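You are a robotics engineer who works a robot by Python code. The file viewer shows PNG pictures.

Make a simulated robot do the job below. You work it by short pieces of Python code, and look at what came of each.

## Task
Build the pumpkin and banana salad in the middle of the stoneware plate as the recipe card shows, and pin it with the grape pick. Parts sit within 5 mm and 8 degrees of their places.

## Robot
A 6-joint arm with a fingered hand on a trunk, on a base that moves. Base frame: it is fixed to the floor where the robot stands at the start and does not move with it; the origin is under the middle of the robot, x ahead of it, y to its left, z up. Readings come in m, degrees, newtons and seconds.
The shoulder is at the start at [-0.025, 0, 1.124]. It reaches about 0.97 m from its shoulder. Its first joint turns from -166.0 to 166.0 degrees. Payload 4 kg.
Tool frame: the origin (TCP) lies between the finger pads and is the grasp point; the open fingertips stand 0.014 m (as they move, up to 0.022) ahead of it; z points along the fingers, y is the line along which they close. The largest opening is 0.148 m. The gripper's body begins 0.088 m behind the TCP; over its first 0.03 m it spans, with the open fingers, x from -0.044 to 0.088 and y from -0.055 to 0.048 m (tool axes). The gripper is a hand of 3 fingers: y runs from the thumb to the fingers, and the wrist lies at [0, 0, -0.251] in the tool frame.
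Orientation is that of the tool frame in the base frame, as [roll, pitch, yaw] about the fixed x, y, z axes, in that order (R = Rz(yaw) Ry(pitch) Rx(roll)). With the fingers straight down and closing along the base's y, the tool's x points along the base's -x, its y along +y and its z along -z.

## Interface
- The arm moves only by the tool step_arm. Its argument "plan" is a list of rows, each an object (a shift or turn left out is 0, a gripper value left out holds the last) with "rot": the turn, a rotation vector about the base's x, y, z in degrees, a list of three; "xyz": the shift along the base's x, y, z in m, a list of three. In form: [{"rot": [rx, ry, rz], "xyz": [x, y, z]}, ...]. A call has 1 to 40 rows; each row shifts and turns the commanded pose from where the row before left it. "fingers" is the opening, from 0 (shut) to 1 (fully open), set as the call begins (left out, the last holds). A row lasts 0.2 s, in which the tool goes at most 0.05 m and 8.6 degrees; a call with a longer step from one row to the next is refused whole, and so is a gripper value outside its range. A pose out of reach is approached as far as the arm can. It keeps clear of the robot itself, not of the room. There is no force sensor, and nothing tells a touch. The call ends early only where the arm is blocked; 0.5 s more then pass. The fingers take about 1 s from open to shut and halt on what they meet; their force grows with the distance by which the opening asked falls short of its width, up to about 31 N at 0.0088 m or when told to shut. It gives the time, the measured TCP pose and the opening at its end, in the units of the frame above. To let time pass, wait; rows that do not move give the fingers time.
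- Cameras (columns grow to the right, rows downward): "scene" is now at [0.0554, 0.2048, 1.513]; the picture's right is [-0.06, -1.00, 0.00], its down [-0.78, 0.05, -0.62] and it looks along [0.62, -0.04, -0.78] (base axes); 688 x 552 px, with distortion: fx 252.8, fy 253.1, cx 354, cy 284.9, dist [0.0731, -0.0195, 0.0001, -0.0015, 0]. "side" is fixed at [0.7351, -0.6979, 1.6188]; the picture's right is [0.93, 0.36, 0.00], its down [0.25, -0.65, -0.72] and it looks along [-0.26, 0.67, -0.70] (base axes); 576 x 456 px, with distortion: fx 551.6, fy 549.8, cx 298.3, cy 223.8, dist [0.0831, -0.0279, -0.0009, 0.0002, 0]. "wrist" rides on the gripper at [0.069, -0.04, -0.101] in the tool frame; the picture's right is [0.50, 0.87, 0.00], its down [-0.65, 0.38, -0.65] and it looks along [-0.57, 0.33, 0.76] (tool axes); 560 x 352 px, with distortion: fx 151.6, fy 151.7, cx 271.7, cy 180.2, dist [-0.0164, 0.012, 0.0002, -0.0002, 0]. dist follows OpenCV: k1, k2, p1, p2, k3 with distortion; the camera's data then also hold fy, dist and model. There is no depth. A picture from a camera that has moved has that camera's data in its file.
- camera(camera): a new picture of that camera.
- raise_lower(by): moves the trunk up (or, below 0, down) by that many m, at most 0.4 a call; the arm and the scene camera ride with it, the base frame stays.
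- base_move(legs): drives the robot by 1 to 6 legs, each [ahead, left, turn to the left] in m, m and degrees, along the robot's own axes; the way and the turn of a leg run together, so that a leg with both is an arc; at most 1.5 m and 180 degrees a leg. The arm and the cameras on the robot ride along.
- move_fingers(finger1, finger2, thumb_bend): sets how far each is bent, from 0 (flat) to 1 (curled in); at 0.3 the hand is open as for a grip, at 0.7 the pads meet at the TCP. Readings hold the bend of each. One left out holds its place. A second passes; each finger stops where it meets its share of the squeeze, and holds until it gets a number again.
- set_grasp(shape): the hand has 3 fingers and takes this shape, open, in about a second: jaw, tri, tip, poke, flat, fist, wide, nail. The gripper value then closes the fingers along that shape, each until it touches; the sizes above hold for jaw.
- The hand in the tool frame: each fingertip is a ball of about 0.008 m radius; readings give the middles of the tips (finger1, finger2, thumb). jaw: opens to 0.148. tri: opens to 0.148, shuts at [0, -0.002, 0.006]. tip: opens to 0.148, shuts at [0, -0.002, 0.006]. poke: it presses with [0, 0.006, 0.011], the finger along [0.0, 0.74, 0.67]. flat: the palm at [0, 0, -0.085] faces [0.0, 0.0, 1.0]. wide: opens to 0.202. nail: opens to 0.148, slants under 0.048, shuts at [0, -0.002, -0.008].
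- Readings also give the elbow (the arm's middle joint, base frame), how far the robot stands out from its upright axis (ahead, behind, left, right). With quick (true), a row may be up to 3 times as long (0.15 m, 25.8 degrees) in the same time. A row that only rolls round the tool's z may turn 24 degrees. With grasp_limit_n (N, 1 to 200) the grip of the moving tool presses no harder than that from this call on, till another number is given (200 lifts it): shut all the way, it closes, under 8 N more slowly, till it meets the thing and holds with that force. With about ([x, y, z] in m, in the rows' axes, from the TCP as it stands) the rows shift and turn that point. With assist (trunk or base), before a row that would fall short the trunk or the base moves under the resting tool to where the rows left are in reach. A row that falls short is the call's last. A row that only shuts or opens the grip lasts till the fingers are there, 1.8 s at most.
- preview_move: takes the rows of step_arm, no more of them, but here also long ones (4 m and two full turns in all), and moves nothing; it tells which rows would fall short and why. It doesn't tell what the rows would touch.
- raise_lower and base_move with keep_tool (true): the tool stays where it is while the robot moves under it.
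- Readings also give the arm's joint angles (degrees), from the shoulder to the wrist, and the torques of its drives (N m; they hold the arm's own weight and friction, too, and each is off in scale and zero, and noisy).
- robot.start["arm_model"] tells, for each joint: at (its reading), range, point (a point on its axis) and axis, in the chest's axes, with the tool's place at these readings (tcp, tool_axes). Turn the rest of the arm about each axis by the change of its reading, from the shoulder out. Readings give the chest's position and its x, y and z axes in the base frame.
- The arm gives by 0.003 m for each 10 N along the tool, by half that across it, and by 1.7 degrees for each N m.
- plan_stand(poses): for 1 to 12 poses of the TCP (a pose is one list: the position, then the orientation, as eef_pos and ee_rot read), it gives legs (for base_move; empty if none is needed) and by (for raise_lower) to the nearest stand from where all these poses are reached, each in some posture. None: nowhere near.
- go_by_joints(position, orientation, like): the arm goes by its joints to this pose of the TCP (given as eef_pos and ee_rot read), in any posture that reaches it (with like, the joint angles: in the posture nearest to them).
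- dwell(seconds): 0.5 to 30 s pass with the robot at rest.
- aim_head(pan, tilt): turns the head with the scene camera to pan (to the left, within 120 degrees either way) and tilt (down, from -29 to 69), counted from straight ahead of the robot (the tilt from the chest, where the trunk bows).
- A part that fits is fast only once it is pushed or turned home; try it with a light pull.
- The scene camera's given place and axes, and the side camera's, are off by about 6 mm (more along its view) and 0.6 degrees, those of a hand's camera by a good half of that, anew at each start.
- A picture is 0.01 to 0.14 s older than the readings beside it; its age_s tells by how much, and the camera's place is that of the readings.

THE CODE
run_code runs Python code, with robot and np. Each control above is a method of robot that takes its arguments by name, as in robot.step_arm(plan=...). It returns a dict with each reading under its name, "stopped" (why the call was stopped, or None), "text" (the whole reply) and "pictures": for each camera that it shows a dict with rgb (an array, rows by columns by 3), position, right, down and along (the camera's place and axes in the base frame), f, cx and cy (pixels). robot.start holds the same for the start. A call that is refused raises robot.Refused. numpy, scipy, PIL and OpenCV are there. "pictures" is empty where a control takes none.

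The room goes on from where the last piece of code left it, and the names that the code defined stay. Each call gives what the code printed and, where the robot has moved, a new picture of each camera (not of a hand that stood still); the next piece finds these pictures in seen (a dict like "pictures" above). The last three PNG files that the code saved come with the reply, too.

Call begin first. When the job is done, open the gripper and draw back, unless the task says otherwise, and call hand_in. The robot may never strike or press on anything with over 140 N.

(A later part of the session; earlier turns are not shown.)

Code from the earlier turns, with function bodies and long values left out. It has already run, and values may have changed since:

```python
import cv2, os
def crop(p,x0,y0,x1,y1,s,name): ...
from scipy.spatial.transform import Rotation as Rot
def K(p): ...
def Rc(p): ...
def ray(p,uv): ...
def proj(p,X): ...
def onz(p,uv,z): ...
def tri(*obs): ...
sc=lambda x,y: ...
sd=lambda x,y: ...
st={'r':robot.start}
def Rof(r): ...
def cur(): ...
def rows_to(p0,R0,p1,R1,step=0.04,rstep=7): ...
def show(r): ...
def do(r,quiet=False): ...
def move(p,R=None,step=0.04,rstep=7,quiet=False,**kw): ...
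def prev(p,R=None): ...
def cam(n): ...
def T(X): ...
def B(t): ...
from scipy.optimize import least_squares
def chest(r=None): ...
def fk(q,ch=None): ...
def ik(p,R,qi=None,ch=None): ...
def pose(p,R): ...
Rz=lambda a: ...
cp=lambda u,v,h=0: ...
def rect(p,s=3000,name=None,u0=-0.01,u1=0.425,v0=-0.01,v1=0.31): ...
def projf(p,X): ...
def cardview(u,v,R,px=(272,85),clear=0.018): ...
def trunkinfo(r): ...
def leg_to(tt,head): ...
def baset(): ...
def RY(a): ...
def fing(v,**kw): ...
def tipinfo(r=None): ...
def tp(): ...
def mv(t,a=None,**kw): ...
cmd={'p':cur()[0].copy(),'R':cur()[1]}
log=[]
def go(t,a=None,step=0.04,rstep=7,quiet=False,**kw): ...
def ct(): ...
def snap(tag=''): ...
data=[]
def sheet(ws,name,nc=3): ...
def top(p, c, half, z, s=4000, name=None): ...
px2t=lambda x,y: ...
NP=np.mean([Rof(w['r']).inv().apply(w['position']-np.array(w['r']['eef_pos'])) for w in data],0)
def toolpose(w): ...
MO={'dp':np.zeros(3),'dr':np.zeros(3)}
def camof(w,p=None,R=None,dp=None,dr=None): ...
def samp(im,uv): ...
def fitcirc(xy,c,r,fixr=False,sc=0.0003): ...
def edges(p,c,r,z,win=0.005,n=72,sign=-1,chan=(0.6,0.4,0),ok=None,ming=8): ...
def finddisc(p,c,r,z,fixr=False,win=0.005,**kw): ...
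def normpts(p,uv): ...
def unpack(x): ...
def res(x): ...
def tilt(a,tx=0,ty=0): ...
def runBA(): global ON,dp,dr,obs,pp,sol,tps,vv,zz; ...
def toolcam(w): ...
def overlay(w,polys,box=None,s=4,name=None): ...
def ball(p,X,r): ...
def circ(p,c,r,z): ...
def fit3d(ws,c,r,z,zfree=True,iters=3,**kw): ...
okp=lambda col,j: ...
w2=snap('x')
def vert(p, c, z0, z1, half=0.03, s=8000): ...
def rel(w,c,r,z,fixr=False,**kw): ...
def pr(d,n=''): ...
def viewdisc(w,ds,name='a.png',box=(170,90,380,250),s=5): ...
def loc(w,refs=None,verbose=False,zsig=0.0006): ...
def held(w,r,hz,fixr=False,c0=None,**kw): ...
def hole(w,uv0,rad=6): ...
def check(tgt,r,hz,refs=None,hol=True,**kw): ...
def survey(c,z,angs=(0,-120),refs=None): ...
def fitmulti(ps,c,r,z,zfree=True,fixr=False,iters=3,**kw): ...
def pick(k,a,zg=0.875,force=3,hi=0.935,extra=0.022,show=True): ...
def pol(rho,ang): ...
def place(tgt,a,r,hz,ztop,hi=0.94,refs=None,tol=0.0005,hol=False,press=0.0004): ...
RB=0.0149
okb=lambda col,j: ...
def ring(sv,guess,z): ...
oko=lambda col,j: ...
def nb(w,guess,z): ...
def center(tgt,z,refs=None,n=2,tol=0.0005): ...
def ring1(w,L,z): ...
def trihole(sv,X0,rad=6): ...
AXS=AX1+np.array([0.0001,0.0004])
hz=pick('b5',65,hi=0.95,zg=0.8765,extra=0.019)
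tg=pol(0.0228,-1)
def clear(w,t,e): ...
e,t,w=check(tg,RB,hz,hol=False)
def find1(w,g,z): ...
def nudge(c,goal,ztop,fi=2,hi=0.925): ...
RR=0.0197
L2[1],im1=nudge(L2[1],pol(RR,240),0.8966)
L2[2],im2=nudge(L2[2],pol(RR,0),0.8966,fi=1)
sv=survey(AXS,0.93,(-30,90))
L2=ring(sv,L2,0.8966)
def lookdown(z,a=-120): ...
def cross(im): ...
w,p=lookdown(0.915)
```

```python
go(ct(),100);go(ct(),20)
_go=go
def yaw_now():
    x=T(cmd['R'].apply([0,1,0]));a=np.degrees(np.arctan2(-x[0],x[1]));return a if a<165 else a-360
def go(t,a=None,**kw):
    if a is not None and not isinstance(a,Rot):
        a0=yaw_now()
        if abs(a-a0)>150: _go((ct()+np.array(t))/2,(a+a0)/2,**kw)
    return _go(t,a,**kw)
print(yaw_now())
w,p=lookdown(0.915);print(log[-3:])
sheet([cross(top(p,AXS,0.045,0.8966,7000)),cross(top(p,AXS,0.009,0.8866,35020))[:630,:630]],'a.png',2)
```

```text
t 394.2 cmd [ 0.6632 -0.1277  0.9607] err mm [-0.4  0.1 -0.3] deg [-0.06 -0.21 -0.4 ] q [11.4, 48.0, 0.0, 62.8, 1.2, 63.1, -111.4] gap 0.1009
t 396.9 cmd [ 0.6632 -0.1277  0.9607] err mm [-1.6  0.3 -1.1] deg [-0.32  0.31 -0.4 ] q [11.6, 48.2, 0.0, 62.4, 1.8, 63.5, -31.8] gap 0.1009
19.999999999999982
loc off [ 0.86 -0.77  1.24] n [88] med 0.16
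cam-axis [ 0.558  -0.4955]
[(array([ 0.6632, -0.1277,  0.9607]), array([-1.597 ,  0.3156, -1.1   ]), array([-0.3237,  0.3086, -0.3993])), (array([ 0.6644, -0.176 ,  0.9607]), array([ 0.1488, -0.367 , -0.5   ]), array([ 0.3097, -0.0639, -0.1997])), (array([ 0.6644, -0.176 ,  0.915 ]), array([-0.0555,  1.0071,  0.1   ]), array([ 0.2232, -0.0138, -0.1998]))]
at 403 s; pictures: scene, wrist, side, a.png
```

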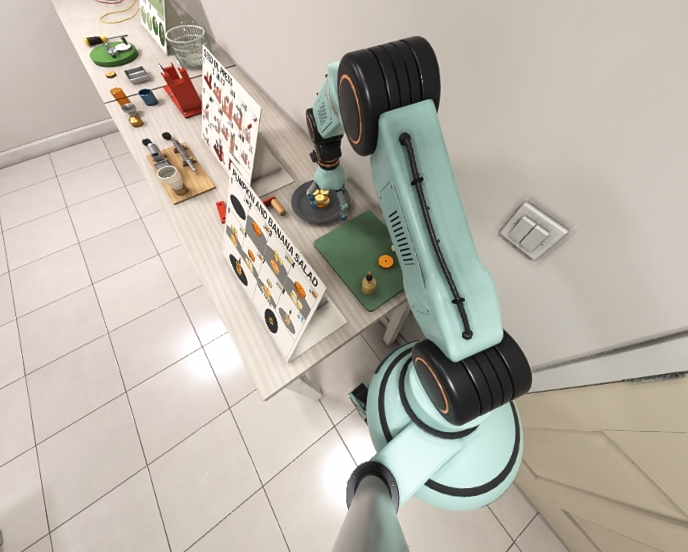

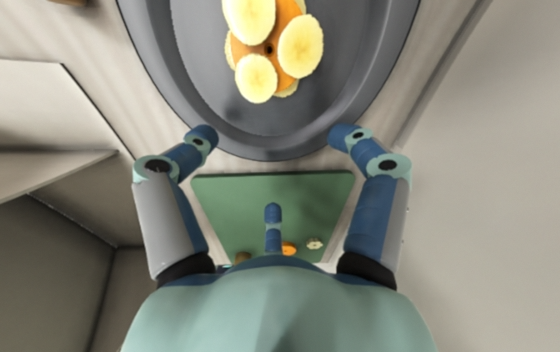

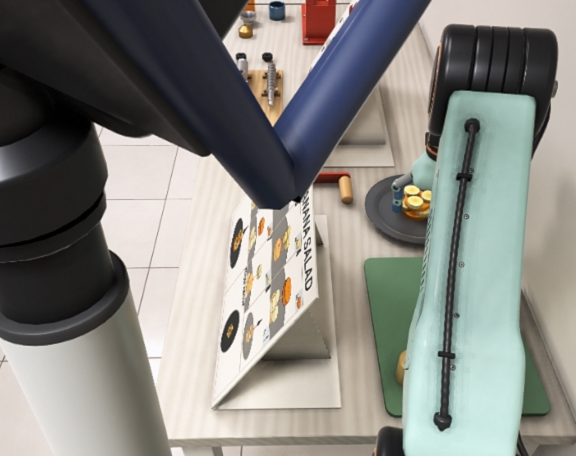

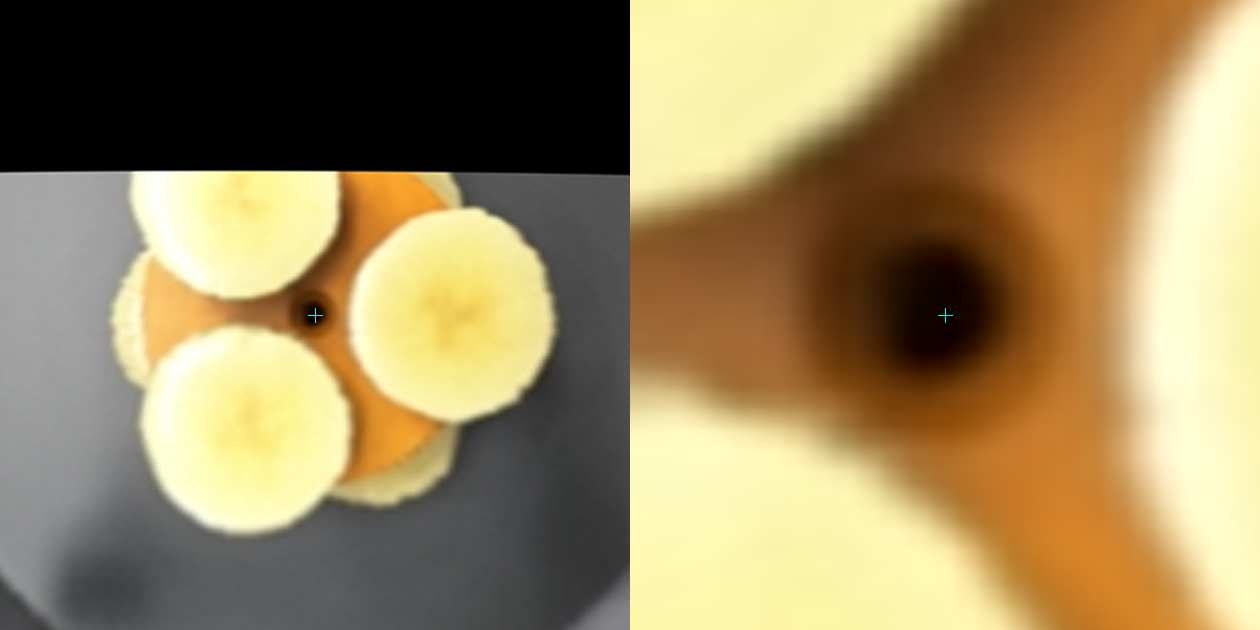

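```python
AXS=AXS+np.array([-0.0002,0.0])
go(np.r_[ct()[:2],0.95],-90,quiet=True,fingers=0.46)
hz=pick('P3',-90,hi=0.95,zg=0.8765,force=4)
R3=0.0232;ZL2=0.8966
e,t,w=place(AXS,-90,R3,hz,ZL2+0.0108,hi=0.955,hol=True,tol=0.0003,press=0.0002)
viewdisc(w,[],'b.png');
```

```text
P3 c [ 691.3 -431.3] r 23.2 n 72 rms 0.16 off from tool [ 0.5 -0.9] tool [ 690.8 -430.4  897.7] cmd [ 691.7 -431.   897. ]
P3 c [ 692.  -431.2] r 23.0 n 72 rms 0.15 off from tool [-0.1  0.6] tool [ 692.1 -431.8  876.2] cmd [ 692.1 -431.9  876.5]
gap 0.0419 bend [0.58, 0.59, 0.6] tips [[0.0254, 0.0149, 0.0044], [-0.0254, 0.0137, 0.0059], [0.0, -0.026, 0.0051]] rad [0.0294 0.0289 0.026 ]
P3 c [ 694.1 -431.3] r 23.0 n 55 rms 0.14 off from tool [1.8 0.5] tool [ 692.3 -431.8  876.2] cmd [ 692.1 -431.9  876.5]
hz 0.005611876708654817 held off [1.8453 0.4765] r 23.090466130354333 54 gap 0.0418
tool [661.7 -93.  928.7] cmd [662.4 -92.6 929. ] off [1.8 0.3] r 23.19 err [ 1.2 -0. ] hole px [274.77 168.71]
tool [660.7 -93.7 923.3] cmd [661.2 -92.6 923. ] off [1.7 0.6] r 23.27 err [ 0.  -0.5] hole px [274.95 168.51]
tool [660.3 -93.5 916.4] cmd [661.2 -92.2 915.8] off [1.7 0.5] r 23.25 err [-0.5 -0.4] hole px [274.96 168.5 ]
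tool [660.7 -92.7 916.3] cmd [661.5 -91.9 915.8] off [1.7 0.5] r 23.27 err [0.  0.4] hole px [275.  168.5]
tool [660.9 -92.7 916.2] cmd [661.5 -92.3 915.8] off [1.7 0.5] r 23.27 err [0.1 0.5] hole px [274.98 168.51]
tool [660.9 -92.6 916.2] cmd [661.4 -92.7 915.8] off [1.6 0.5] r 23.25 err [0.1 0.5] hole px [274.99 168.51]
tool [660.5 -93.  913.6] cmd [661.4 -92.7 912.4] off [1.7 0.4] r 23.21 err [-0.2  0.1] hole px [274.86 168.65]
wanted tool z 0.9130118767086548
at 419 s; pictures: scene, wrist, side, a.png, b.png
```

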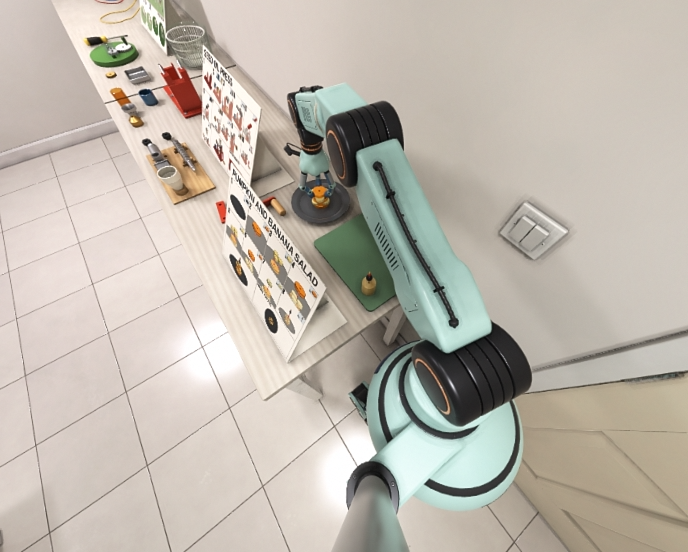

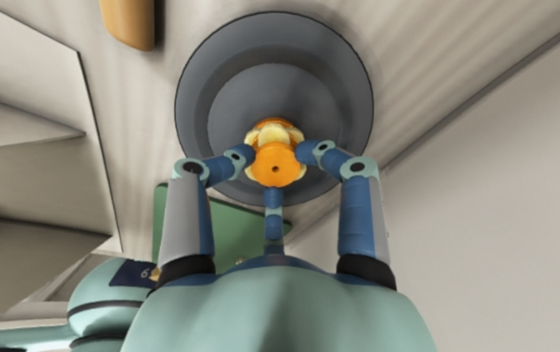

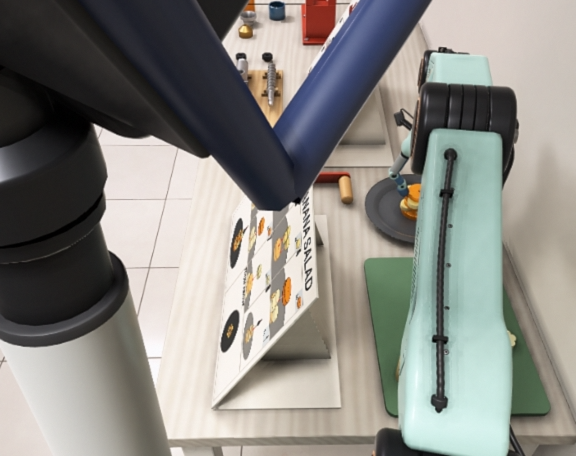

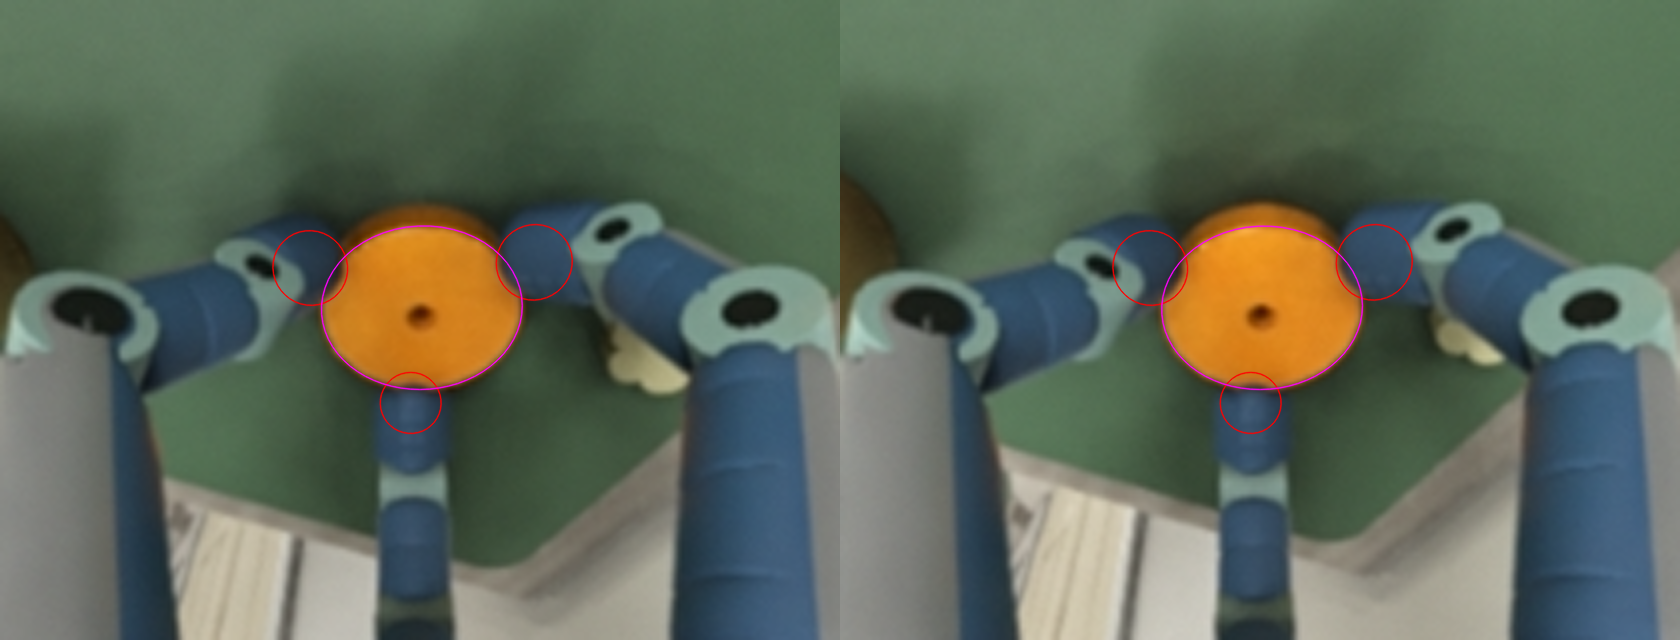

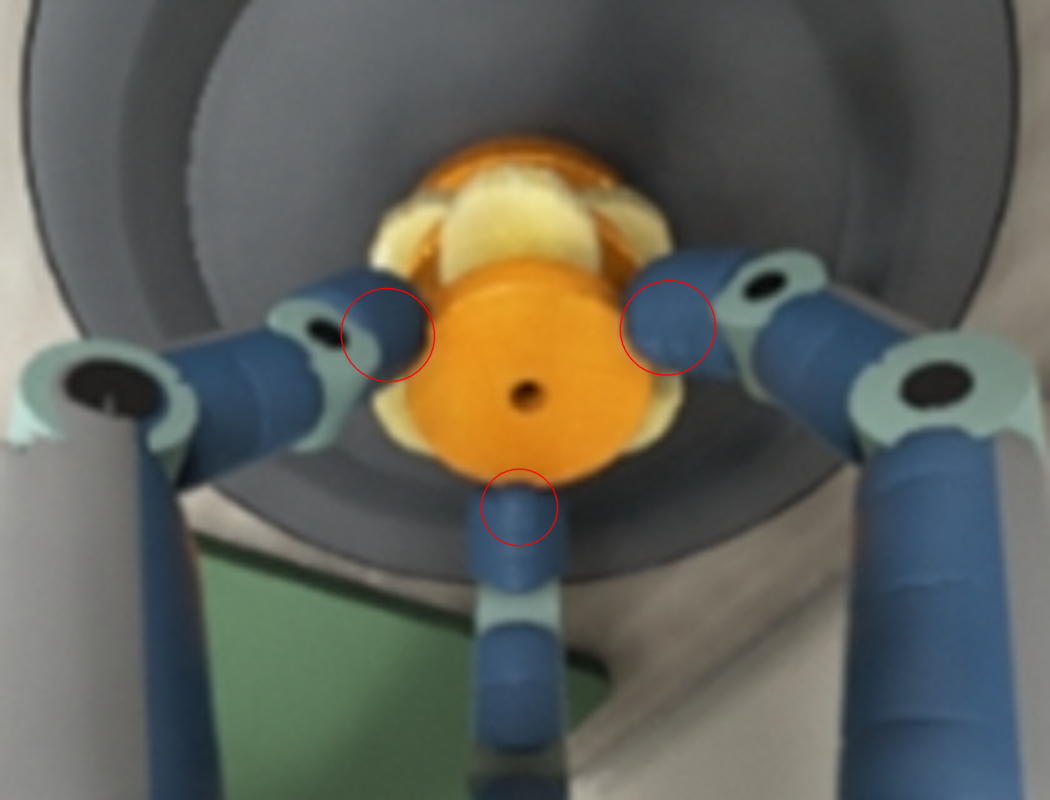

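```python
fing(0.42);e,t,w=check(AXS,R3,hz)
go(ct()+[0,0,0.025],step=0.006,quiet=True);fing(0.6)
sv=survey(AXS,0.94,(90,-30,-150))
H3=trihole(sv,np.r_[AXS,0.9074])
w,p=lookdown(0.935)
sheet([cross(top(p,AXS,0.045,H3[2],7000)),cross(top(p,AXS,0.009,H3[2],35020))[:630,:630]],'a.png',2)
```

```text
tool [660.6 -92.9 912.7] cmd [661.4 -92.7 912.4] off [ 2.1 -0.4] r 23.33 err [ 0.3 -0.8] hole px [274.78 169.35]
loc off [ 0.11 -1.08  0.44] n [161] med 0.19
loc off [-0.56 -0.73  0.65] n [160] med 0.17
loc off [ 0.53 -1.28  0.72] n [160] med 0.18
hole - axis [0.51 0.38] z 907.37 [0.2, 0.4, 0.3]
loc off [ 0.83 -0.25  1.13] n [90] med 0.16
cam-axis [-1.3396 -1.0152]
at 439 s; pictures: scene, wrist, side, a.png
```

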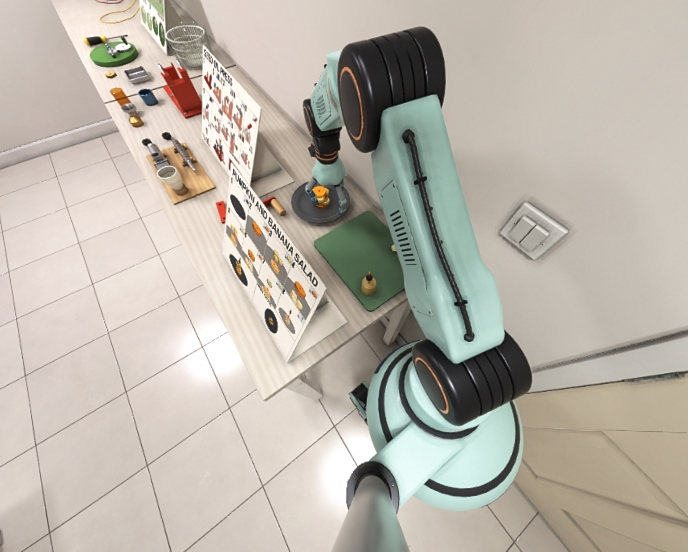

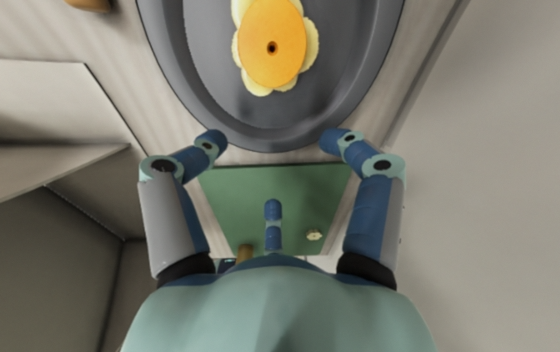

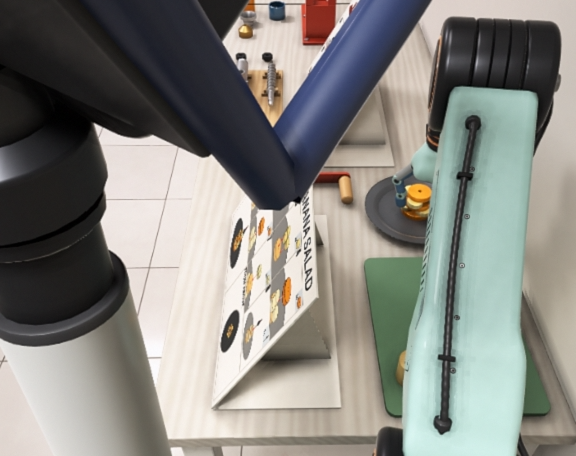

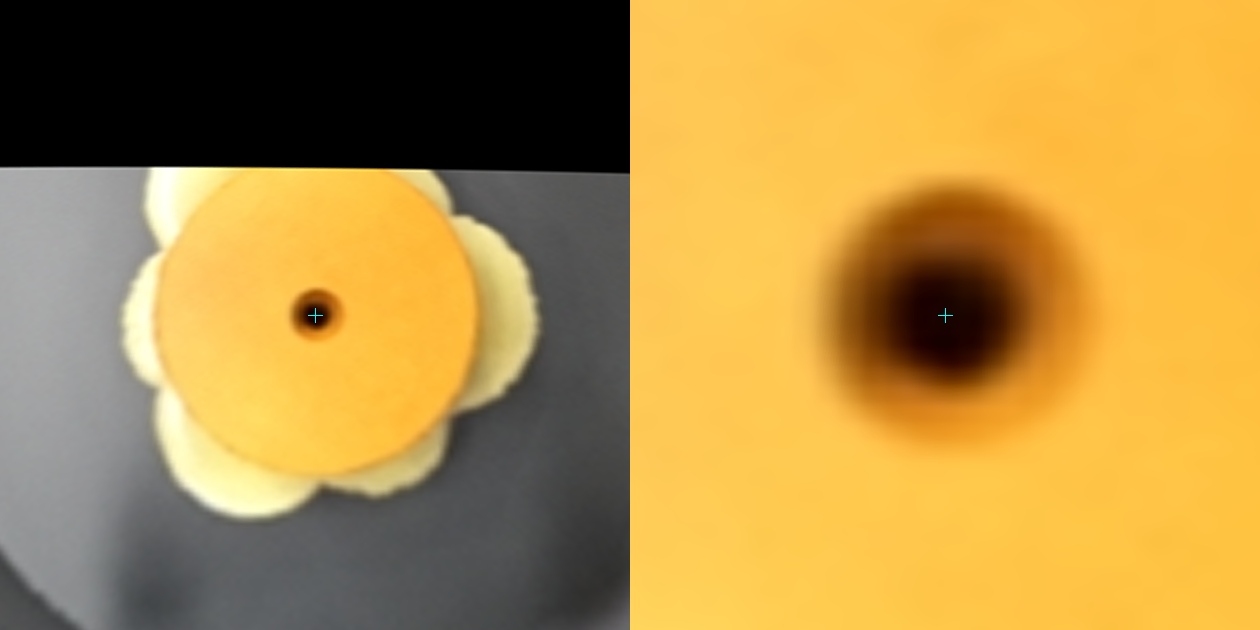

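```python
Z3=0.9074
go(np.r_[ct()[:2],0.96],-90,quiet=True,fingers=0.35)
go([0.71,-0.38,0.95],-90,quiet=True);go([0.72,-0.40,0.92],-90,quiet=True);wa=snap()
tc=toolcam(wa);tipinfo()
def flower(p,c,z,n=90,fix=None):
    c=np.array(c,float)
    for it in range(3):
        xy,uv=edges(p,c,0.0152,z,win=0.0045,n=n,chan=(0.5,0.4,0.1),ok=okb,ming=5)
        def f(x):
            d=xy-x[:2];th=np.arctan2(d[:,1],d[:,0]);return np.hypot(*d.T)-(x[2]+x[3]*np.abs(np.cos(3*(th-x[4]))))
        best=min((least_squares(f,np.r_[c,0.0135,0.0035,ph],loss='cauchy',f_scale=0.0003,x_scale=[.001,.001,.001,.001,.1],bounds=([0,-1,0.011,0.002,-9],[1,1,0.016,0.006,9])) for ph in np.radians([0,15,30,45])),key=lambda s:s.cost)
        c=best.x[:2]
    ph=(np.degrees(best.x[4])+30)%60-30
    print('flower c',np.round(c*1000,1),'notch r %.1f tip r %.1f petal angle %.1f n %d med %.2f'%(best.x[2]*1000,(best.x[2]+best.x[3])*1000,ph,len(xy),np.median(np.abs(best.fun))*1000))
    return c,ph
FC=np.array([0.7515,-0.409])
for w_ in (wa,w2,data[10],data[0]): FC_,ph=flower(camof(w_),FC,0.8702)
FC,ph=flower(camof(wa),FC,0.8702)
sheet([cross(top(camof(w_),FC,0.03,0.8702,8000)) for w_ in (wa,w2,data[10])],'a.png')
for uv in [(184,166),(165,166)]:
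    d=ray(tc,uv);o=tc['position'];print('thumb knuckle',o+d*(0-o[0])/d[0])
crop(wa,100,60,460,300,3,'b.png')
```

```text
gap 0.0507 bend [0.56, 0.56, 0.56] tips [[0.0307, 0.0178, 0.0059], [-0.0286, 0.0176, 0.006], [0.0001, -0.0339, 0.0058]] rad [0.0355 0.0336 0.0339]
flower c [ 751.6 -408.6] notch r 14.2 tip r 16.7 petal angle 6.6 n 77 med 0.10
flower c [ 752.  -408.9] notch r 14.1 tip r 16.9 petal angle 6.1 n 90 med 0.09
flower c [ 753.  -408.6] notch r 13.9 tip r 16.7 petal angle 6.8 n 90 med 0.11
flower c [ 752.4 -409.3] notch r 14.1 tip r 17.0 petal angle 6.3 n 90 med 0.13
flower c [ 751.6 -408.6] notch r 14.2 tip r 16.7 petal angle 6.6 n 77 med 0.10
thumb knuckle [ 0.     -0.0621 -0.0338]
thumb knuckle [ 0.     -0.0698 -0.0392]
at 442 s; pictures: scene, wrist, side, a.png, b.png
```

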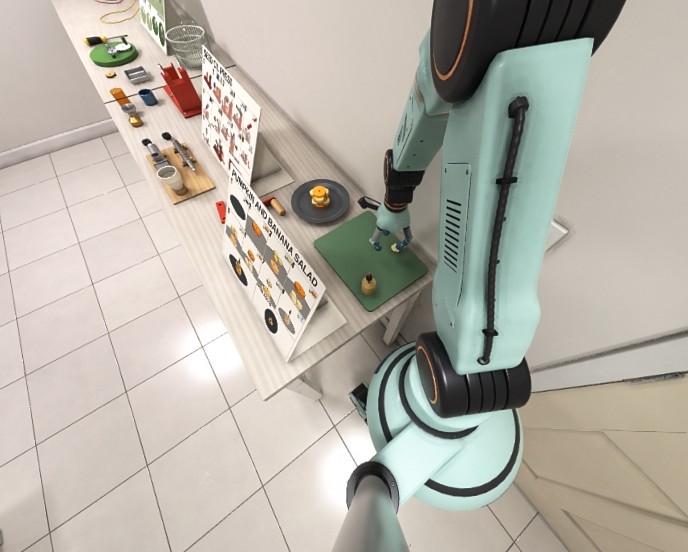

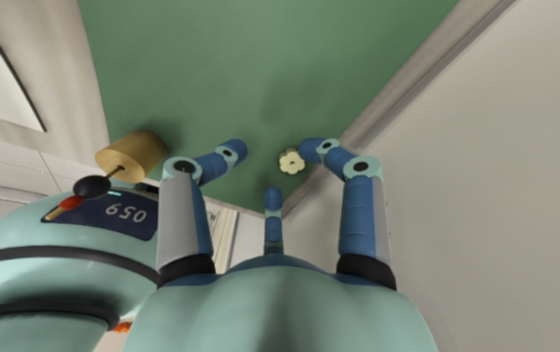

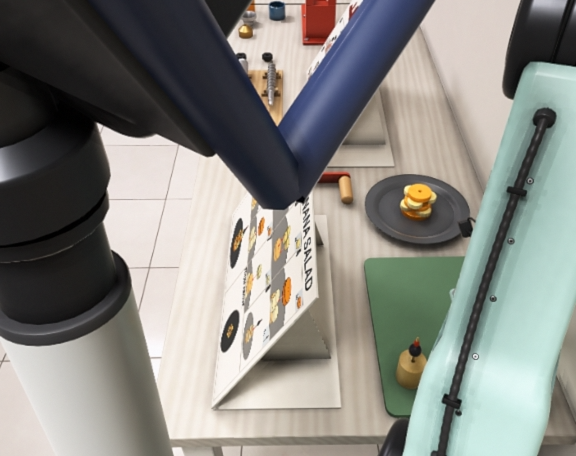

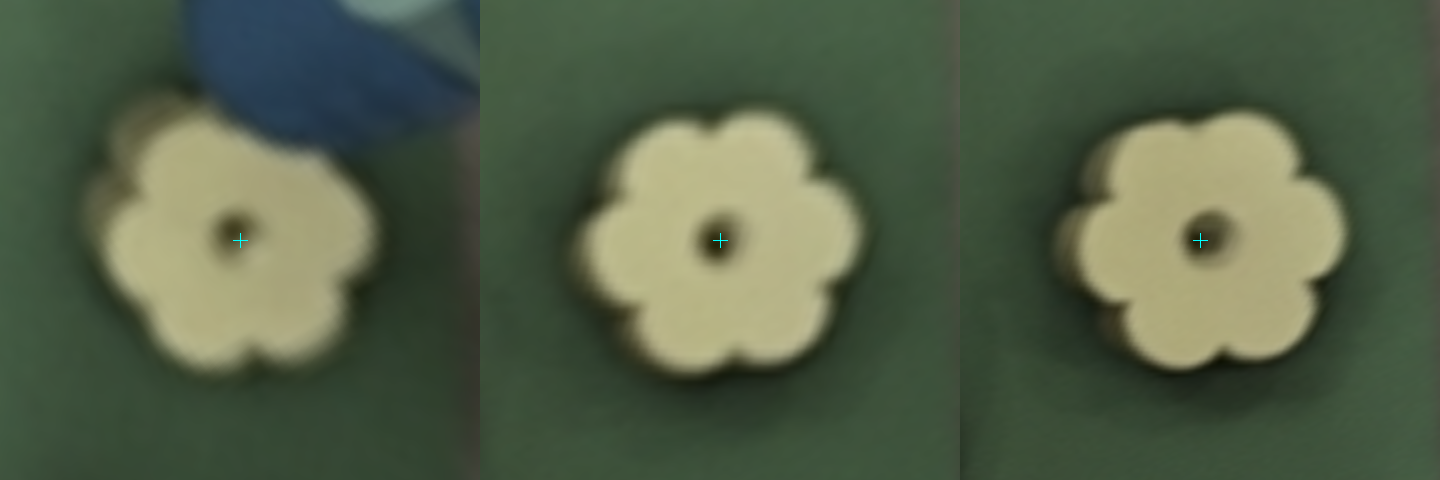

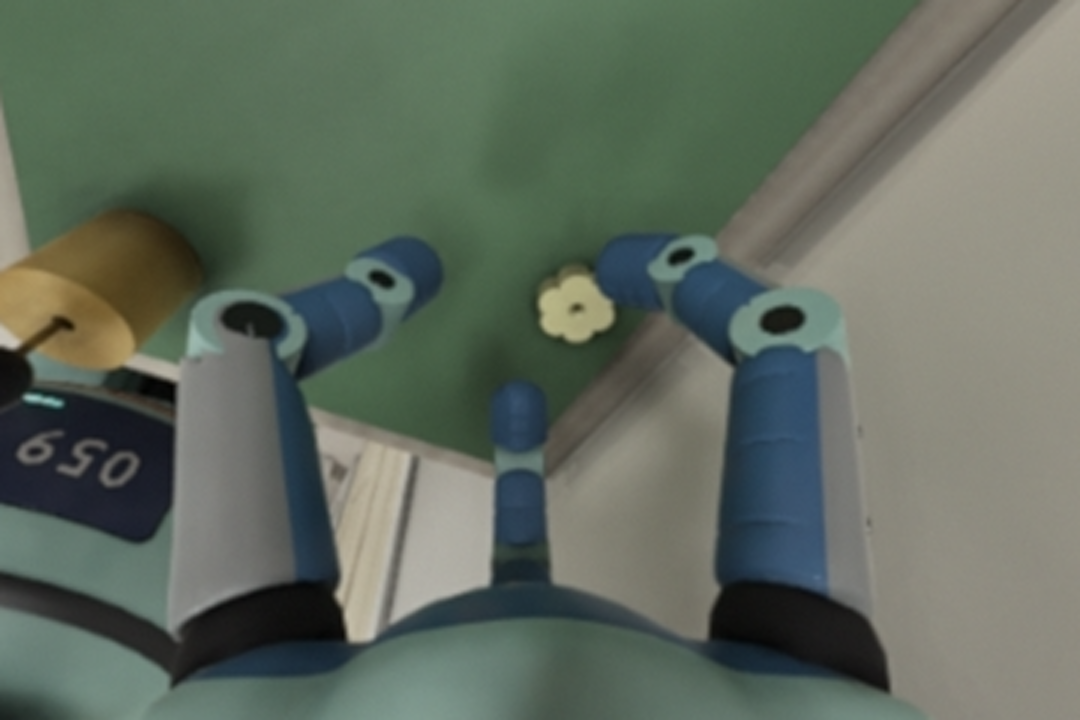

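```python
go([0.71,-0.39,0.94],6.5,quiet=True,fingers=0.35)
go(np.r_[FC,0.93],quiet=True);go(np.r_[FC,0.897],step=0.015,quiet=True)
w=snap();c,ph=flower(camof(w),FC,0.8702);t=T(toolpose(w)[0]);print((c-t[:2])*1000,t)
go(np.r_[ct()[:2]+c-t[:2],0.876],step=0.007,quiet=True)
w=snap();c,ph=flower(camof(w),c,0.8702);t=T(toolpose(w)[0]);print((c-t[:2])*1000,t)
assert np.linalg.norm(c-t[:2])<0.003
fing(0.0,grasp_limit_n=3);tipinfo()
w=snap();c,ph=flower(camof(w),c,0.8702);t=T(toolpose(w)[0]);print((c-t[:2])*1000,t);hz=t[2]-0.8702
im1=viewdisc(w,[],None,s=4)
go(ct()+[0,0,0.012],step=0.006,quiet=True);w=snap();t=T(toolpose(w)[0]);c,ph=flower(camof(w),c,t[2]-hz);print((c-t[:2])*1000,t,hz)
sheet([im1,viewdisc(w,[],None,s=4)],'a.png',2)
```

```text
flower c [ 751.7 -410. ] notch r 13.9 tip r 16.7 petal angle 6.6 n 90 med 0.09
[ 1.7057 -1.0967] [ 0.75   -0.4089  0.8956]
flower c [ 753.1 -409.8] notch r 13.9 tip r 16.7 petal angle 6.4 n 90 med 0.11
[ 0.8269 -0.8722] [ 0.7523 -0.4089  0.8753]
gap 0.0329 bend [0.6, 0.6, 0.62] tips [[0.0224, 0.0135, 0.0064], [-0.0225, 0.013, 0.0064], [0.0003, -0.0252, 0.0065]] rad [0.0262 0.026  0.0252]
flower c [ 753.1 -409.6] notch r 13.8 tip r 16.8 petal angle 6.2 n 90 med 0.09
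[ 0.7275 -0.2885] [ 0.7524 -0.4094  0.8754]
flower c [ 752.1 -408.7] notch r 14.0 tip r 16.7 petal angle 10.4 n 60 med 0.09
[-0.3249  0.3593] [ 0.7525 -0.4091  0.8874] 0.005209597538042954
at 450 s; pictures: scene, wrist, side, a.png
```

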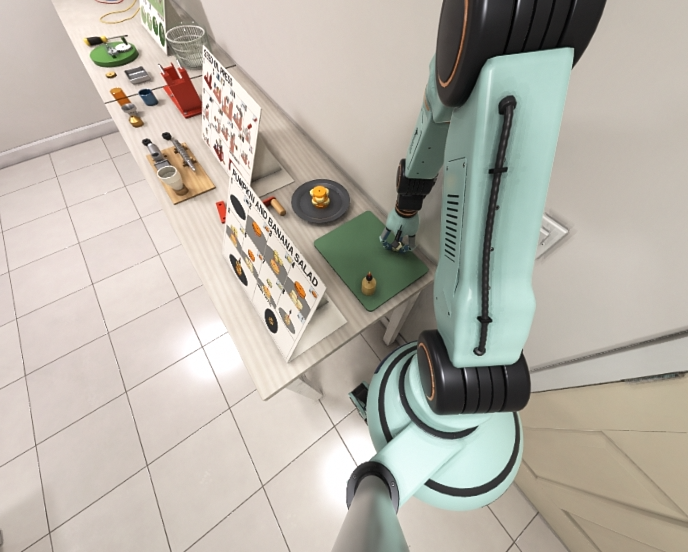

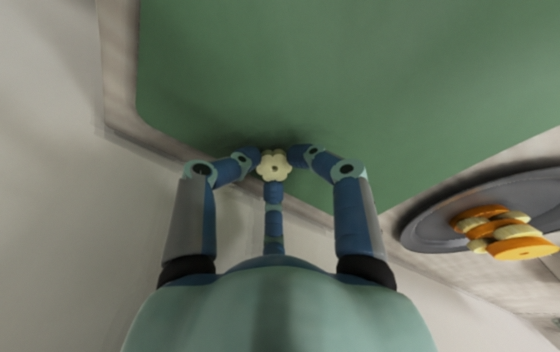

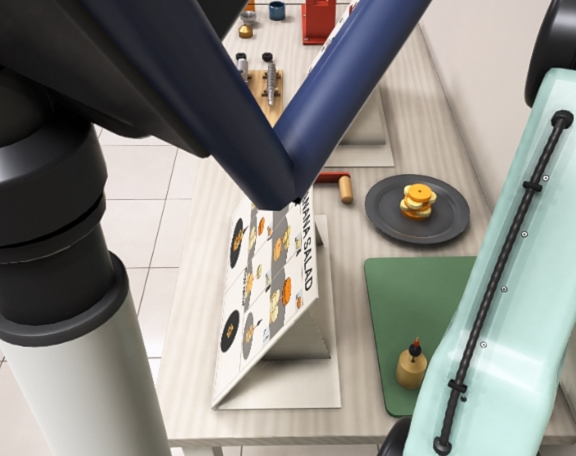

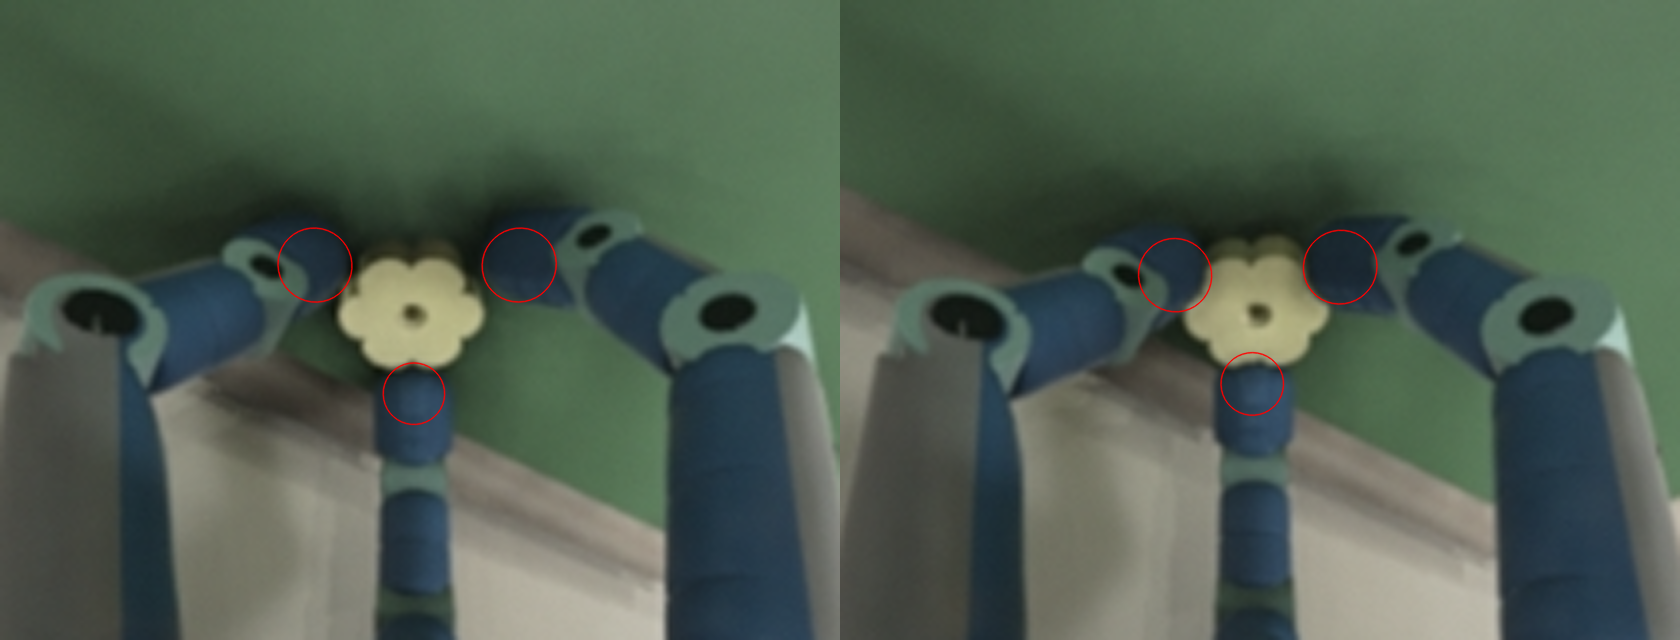

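```python
tipinfo()
go(np.r_[ct()[:2],0.8765],step=0.004,quiet=True);fing(0.26);robot.dwell(seconds=0.5)
w=snap();c,ph=flower(camof(w),c,0.8702);t=T(toolpose(w)[0]);print((c-t[:2])*1000,t)
go(np.r_[ct()[:2],0.8775],ph,quiet=True)
fing(0.0,grasp_limit_n=3);do(robot.dwell(seconds=1.5),True);tipinfo()
w=snap();c,ph=flower(camof(w),c,0.8702);t=T(toolpose(w)[0]);print((c-t[:2])*1000,t);hz=t[2]-0.8702
im1=viewdisc(w,[],None,s=4)
go(ct()+[0,0,0.012],step=0.006,quiet=True);w=snap();t=T(toolpose(w)[0]);c,ph=flower(camof(w),c,t[2]-hz);print((c-t[:2])*1000,t,hz,yaw_now());tipinfo()
sheet([im1,viewdisc(w,[],None,s=4)],'a.png',2)
```

```text
gap 0.0272 bend [0.62, 0.62, 0.63] tips [[0.0199, 0.0102, 0.0064], [-0.0194, 0.0107, 0.006], [0.0005, -0.0204, 0.0059]] rad [0.0224 0.0222 0.0204]
flower c [ 751.7 -411.3] notch r 14.0 tip r 16.8 petal angle 9.7 n 90 med 0.10
[-0.402   0.2962] [ 0.7521 -0.4116  0.8755]
gap 0.028 bend [0.62, 0.62, 0.63] tips [[0.0191, 0.011, 0.0058], [-0.0189, 0.0109, 0.0061], [-0.0006, -0.0217, 0.006]] rad [0.022  0.0218 0.0217]
flower c [ 751.8 -409.8] notch r 13.9 tip r 16.8 petal angle 10.3 n 62 med 0.11
[-0.0314  0.1865] [ 0.7519 -0.4099  0.8769]
flower c [ 752.1 -410. ] notch r 13.7 tip r 16.7 petal angle 10.2 n 67 med 0.13
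[0.     0.2028] [ 0.7521 -0.4103  0.888 ] 0.006749808654217149 9.669993389067166
gap 0.028 bend [0.62, 0.62, 0.63] tips [[0.0191, 0.011, 0.0058], [-0.0189, 0.0109, 0.0061], [-0.0006, -0.0217, 0.006]] rad [0.022  0.0218 0.0217]
at 457 s; pictures: scene, wrist, side, a.png
```

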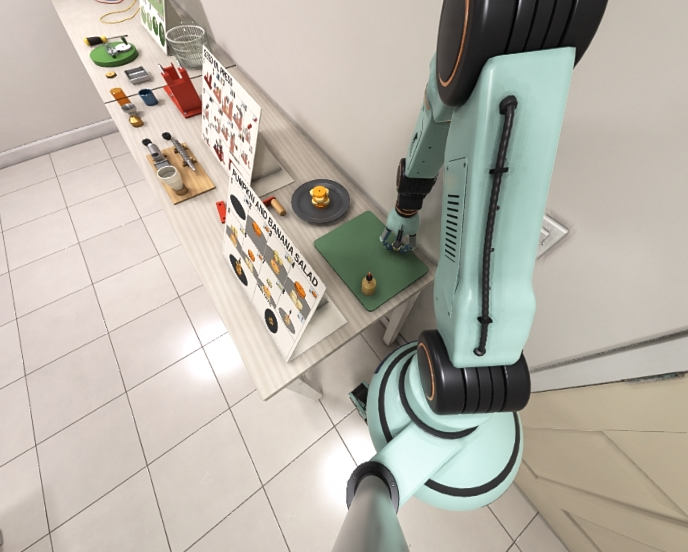

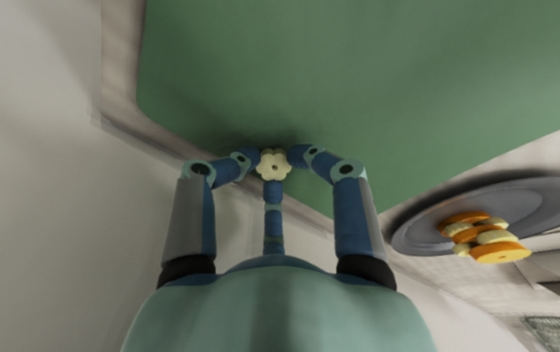

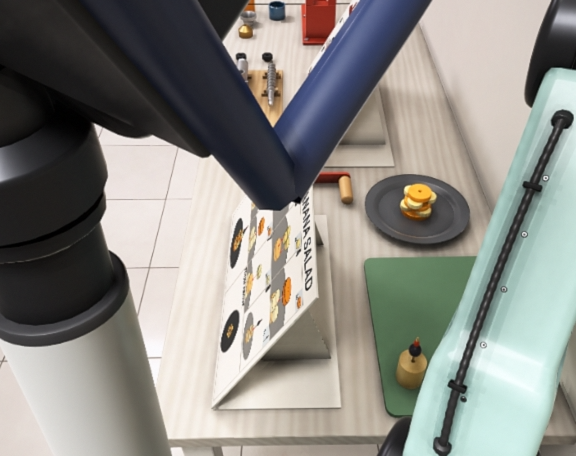

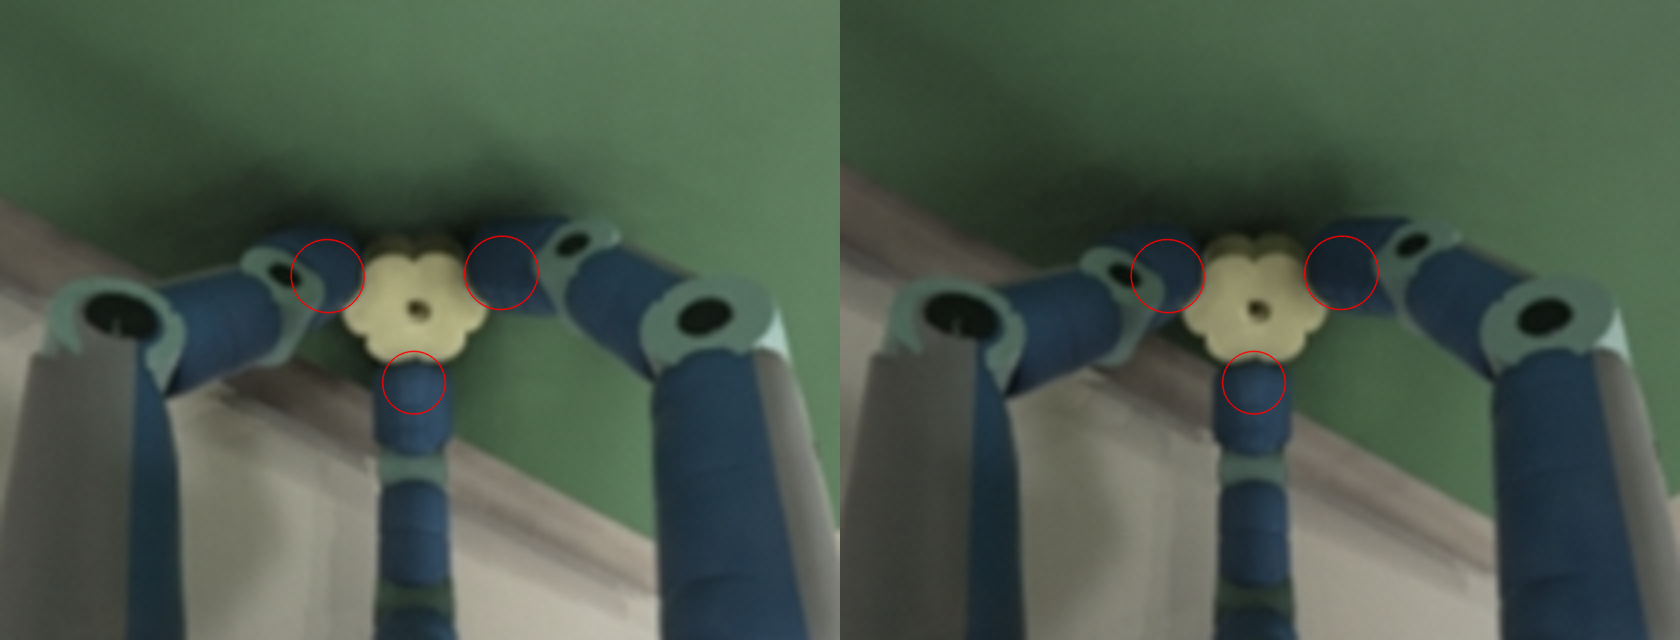

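```python
_held=held
def held(w,r,hz,fixr=False,c0=None,**kw):
    if r is not None: return _held(w,r,hz,fixr,c0,**kw)
    t=T(toolpose(w)[0]);c,ph=flower(camof(w),t[:2],t[2]-hz);return c-t[:2],dict(r=ph/1000,c=c)
_flower=flower
def flower(p,c,z,n=90,chan=(0.0,0.35,0.65)):
    c=np.array(c,float)
    for it in range(3):
        xy,uv=edges(p,c,0.0152,z,win=0.0035,n=n,chan=chan,ok=okb,ming=4)
        def f(x):
            d=xy-x[:2];th=np.arctan2(d[:,1],d[:,0]);return np.hypot(*d.T)-(x[2]+x[3]*np.abs(np.cos(3*(th-x[4]))))
        best=min((least_squares(f,np.r_[c,0.0135,0.0035,ph],loss='cauchy',f_scale=0.0003,x_scale=[.001,.001,.001,.001,.1],bounds=([0,-1,0.011,0.002,-9],[1,1,0.016,0.006,9])) for ph in np.radians([0,15,30,45])),key=lambda s:s.cost)
        c=best.x[:2]
    ph=(np.degrees(best.x[4])+30)%60-30
    print('   flower c-axis',np.round((c-AXS)*1000,1),'notch r %.1f tip r %.1f petal angle %.1f n %d med %.2f'%(best.x[2]*1000,(best.x[2]+best.x[3])*1000,ph,len(xy),np.median(np.abs(best.fun))*1000))
    return c,ph
go(np.r_[ct()[:2],0.93],step=0.015,quiet=True);go([0.71,-0.35,0.965],step=0.02,quiet=True)
e,t,w=place(AXS+[0.0001,0],-0.5,None,hz,Z3+0.0098,hi=0.965,hol=True,tol=0.0004,press=0.0002)
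viewdisc(w,[],'b.png');
```

```text
flower c-axis [-2.1  0.3] notch r 13.9 tip r 16.6 petal angle 0.2 n 54 med 0.13
tool [660.4 -93.2 940.1] cmd [662.5 -92.6 939.9] off [0.  0.5] r 0.25 err [-2.1 -0.1] hole px [273.43 166.57]
   flower c-axis [1.6 1.3] notch r 13.9 tip r 16.6 petal angle 0.1 n 56 med 0.15
tool [663.1 -93.5 934.2] cmd [664.6 -92.5 933.9] off [0.1 0.5] r 0.06 err [ 0.6 -0.3] hole px [273.46 166.58]
   flower c-axis [-0.1  1.4] notch r 13.9 tip r 16.6 petal angle -0.4 n 58 med 0.12
tool [662.3 -93.  926.7] cmd [664.1 -92.3 926.7] off [-0.   0.6] r -0.41 err [-0.2  0.2] hole px [273.46 166.57]
   flower c-axis [0.2 1.9] notch r 13.9 tip r 16.8 petal angle 1.1 n 61 med 0.11
tool [662.5 -93.  924.5] cmd [664.1 -92.3 923.7] off [0.3 0.6] r 1.06 err [0.3 0.2] hole px [273.56 166.8 ]
wanted tool z 0.9239498086542172
at 465 s; pictures: scene, wrist, side, b.png
```

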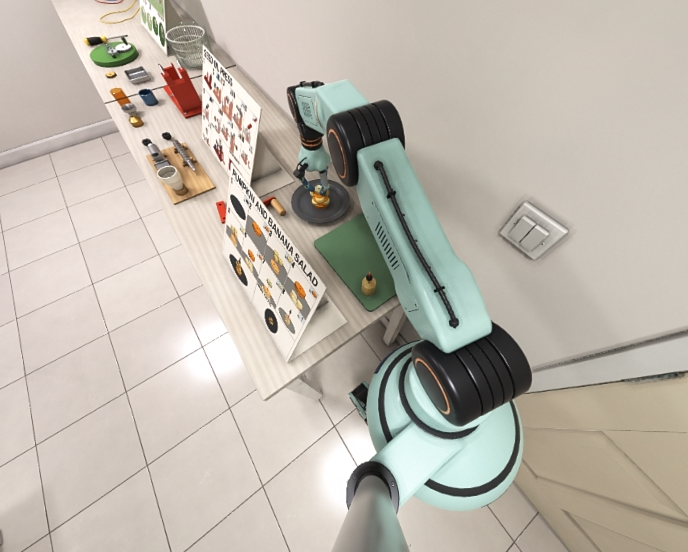

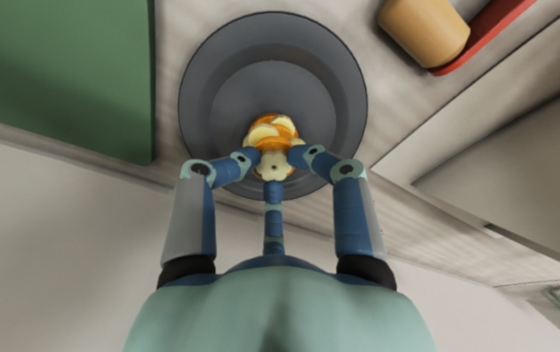

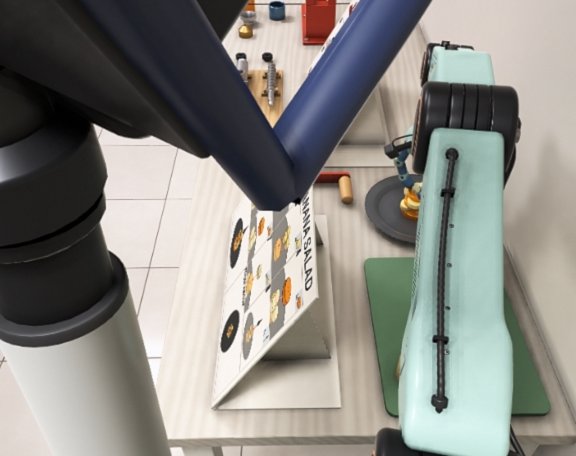

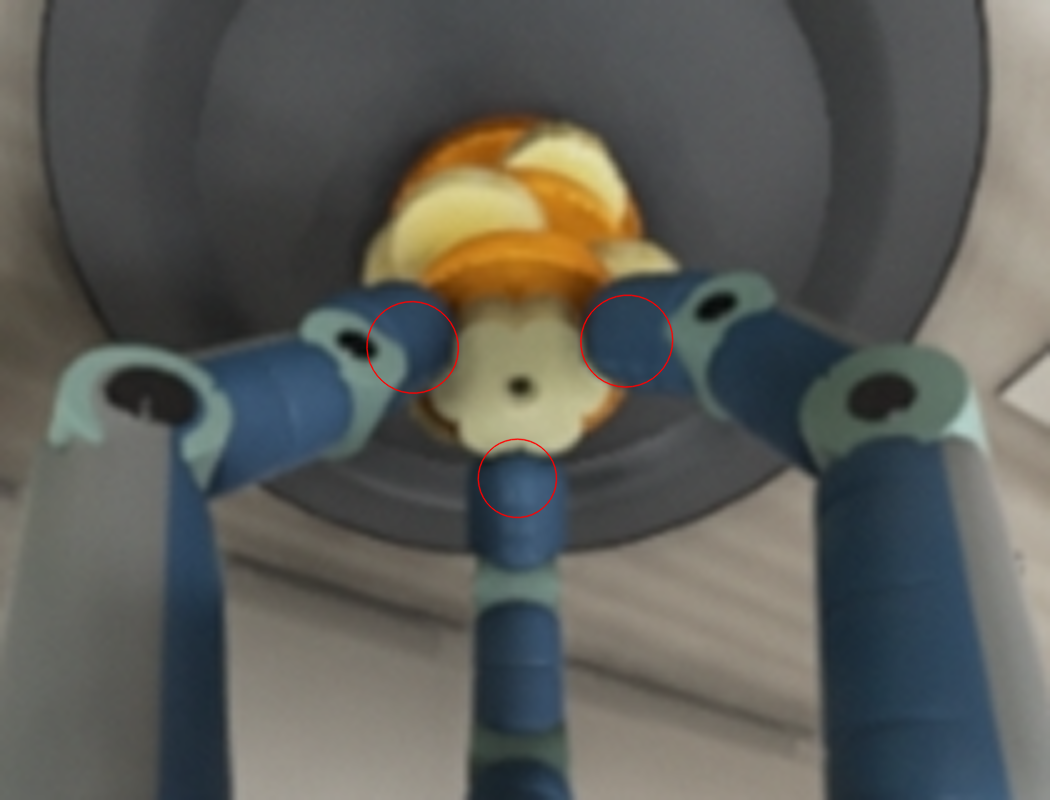

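```python
fing(0.30);do(robot.dwell(seconds=0.5),True);tipinfo()
go(ct()+[0,0,0.025],step=0.006,quiet=True);fing(0.6)
sv=survey(AXS,0.95,(90,-30,-150))
H4=trihole(sv,np.r_[AXS,0.9172],rad=5)
for w,p in sv: flower(p,AXS,0.9172)
w,p=lookdown(0.945);flower(p,AXS,0.9172)
sheet([cross(top(p,AXS,0.045,0.9172,7000)),cross(top(p,AXS,0.009,0.9172,35020))[:630,:630]],'a.png',2)
```

```text
gap 0.043 bend [0.58, 0.58, 0.58] tips [[0.0262, 0.0152, 0.006], [-0.0256, 0.0151, 0.0067], [-0.0004, -0.0311, 0.0062]] rad [0.0303 0.0297 0.0311]
loc off [ 0.26 -0.58  0.94] n [160] med 0.25
loc off [0.06 0.07 0.52] n [161] med 0.17
loc off [ 0.91 -0.15  0.6 ] n [163] med 0.17
hole - axis [0.47 0.91] z 916.40 [0.1, 0.2, 0.1]
   flower c-axis [0.9 0.2] notch r 13.8 tip r 16.7 petal angle 2.0 n 84 med 0.20
   flower c-axis [0.5 0.4] notch r 14.1 tip r 17.1 petal angle 1.3 n 90 med 0.18
   flower c-axis [0.7 0.5] notch r 13.8 tip r 16.9 petal angle 0.9 n 85 med 0.16
loc off [ 0.4  -0.93  1.17] n [94] med 0.15
cam-axis [-0.587  -1.3829]
   flower c-axis [0.6 0.3] notch r 13.8 tip r 16.9 petal angle 1.5 n 90 med 0.08
at 482 s; pictures: scene, wrist, side, a.png
```

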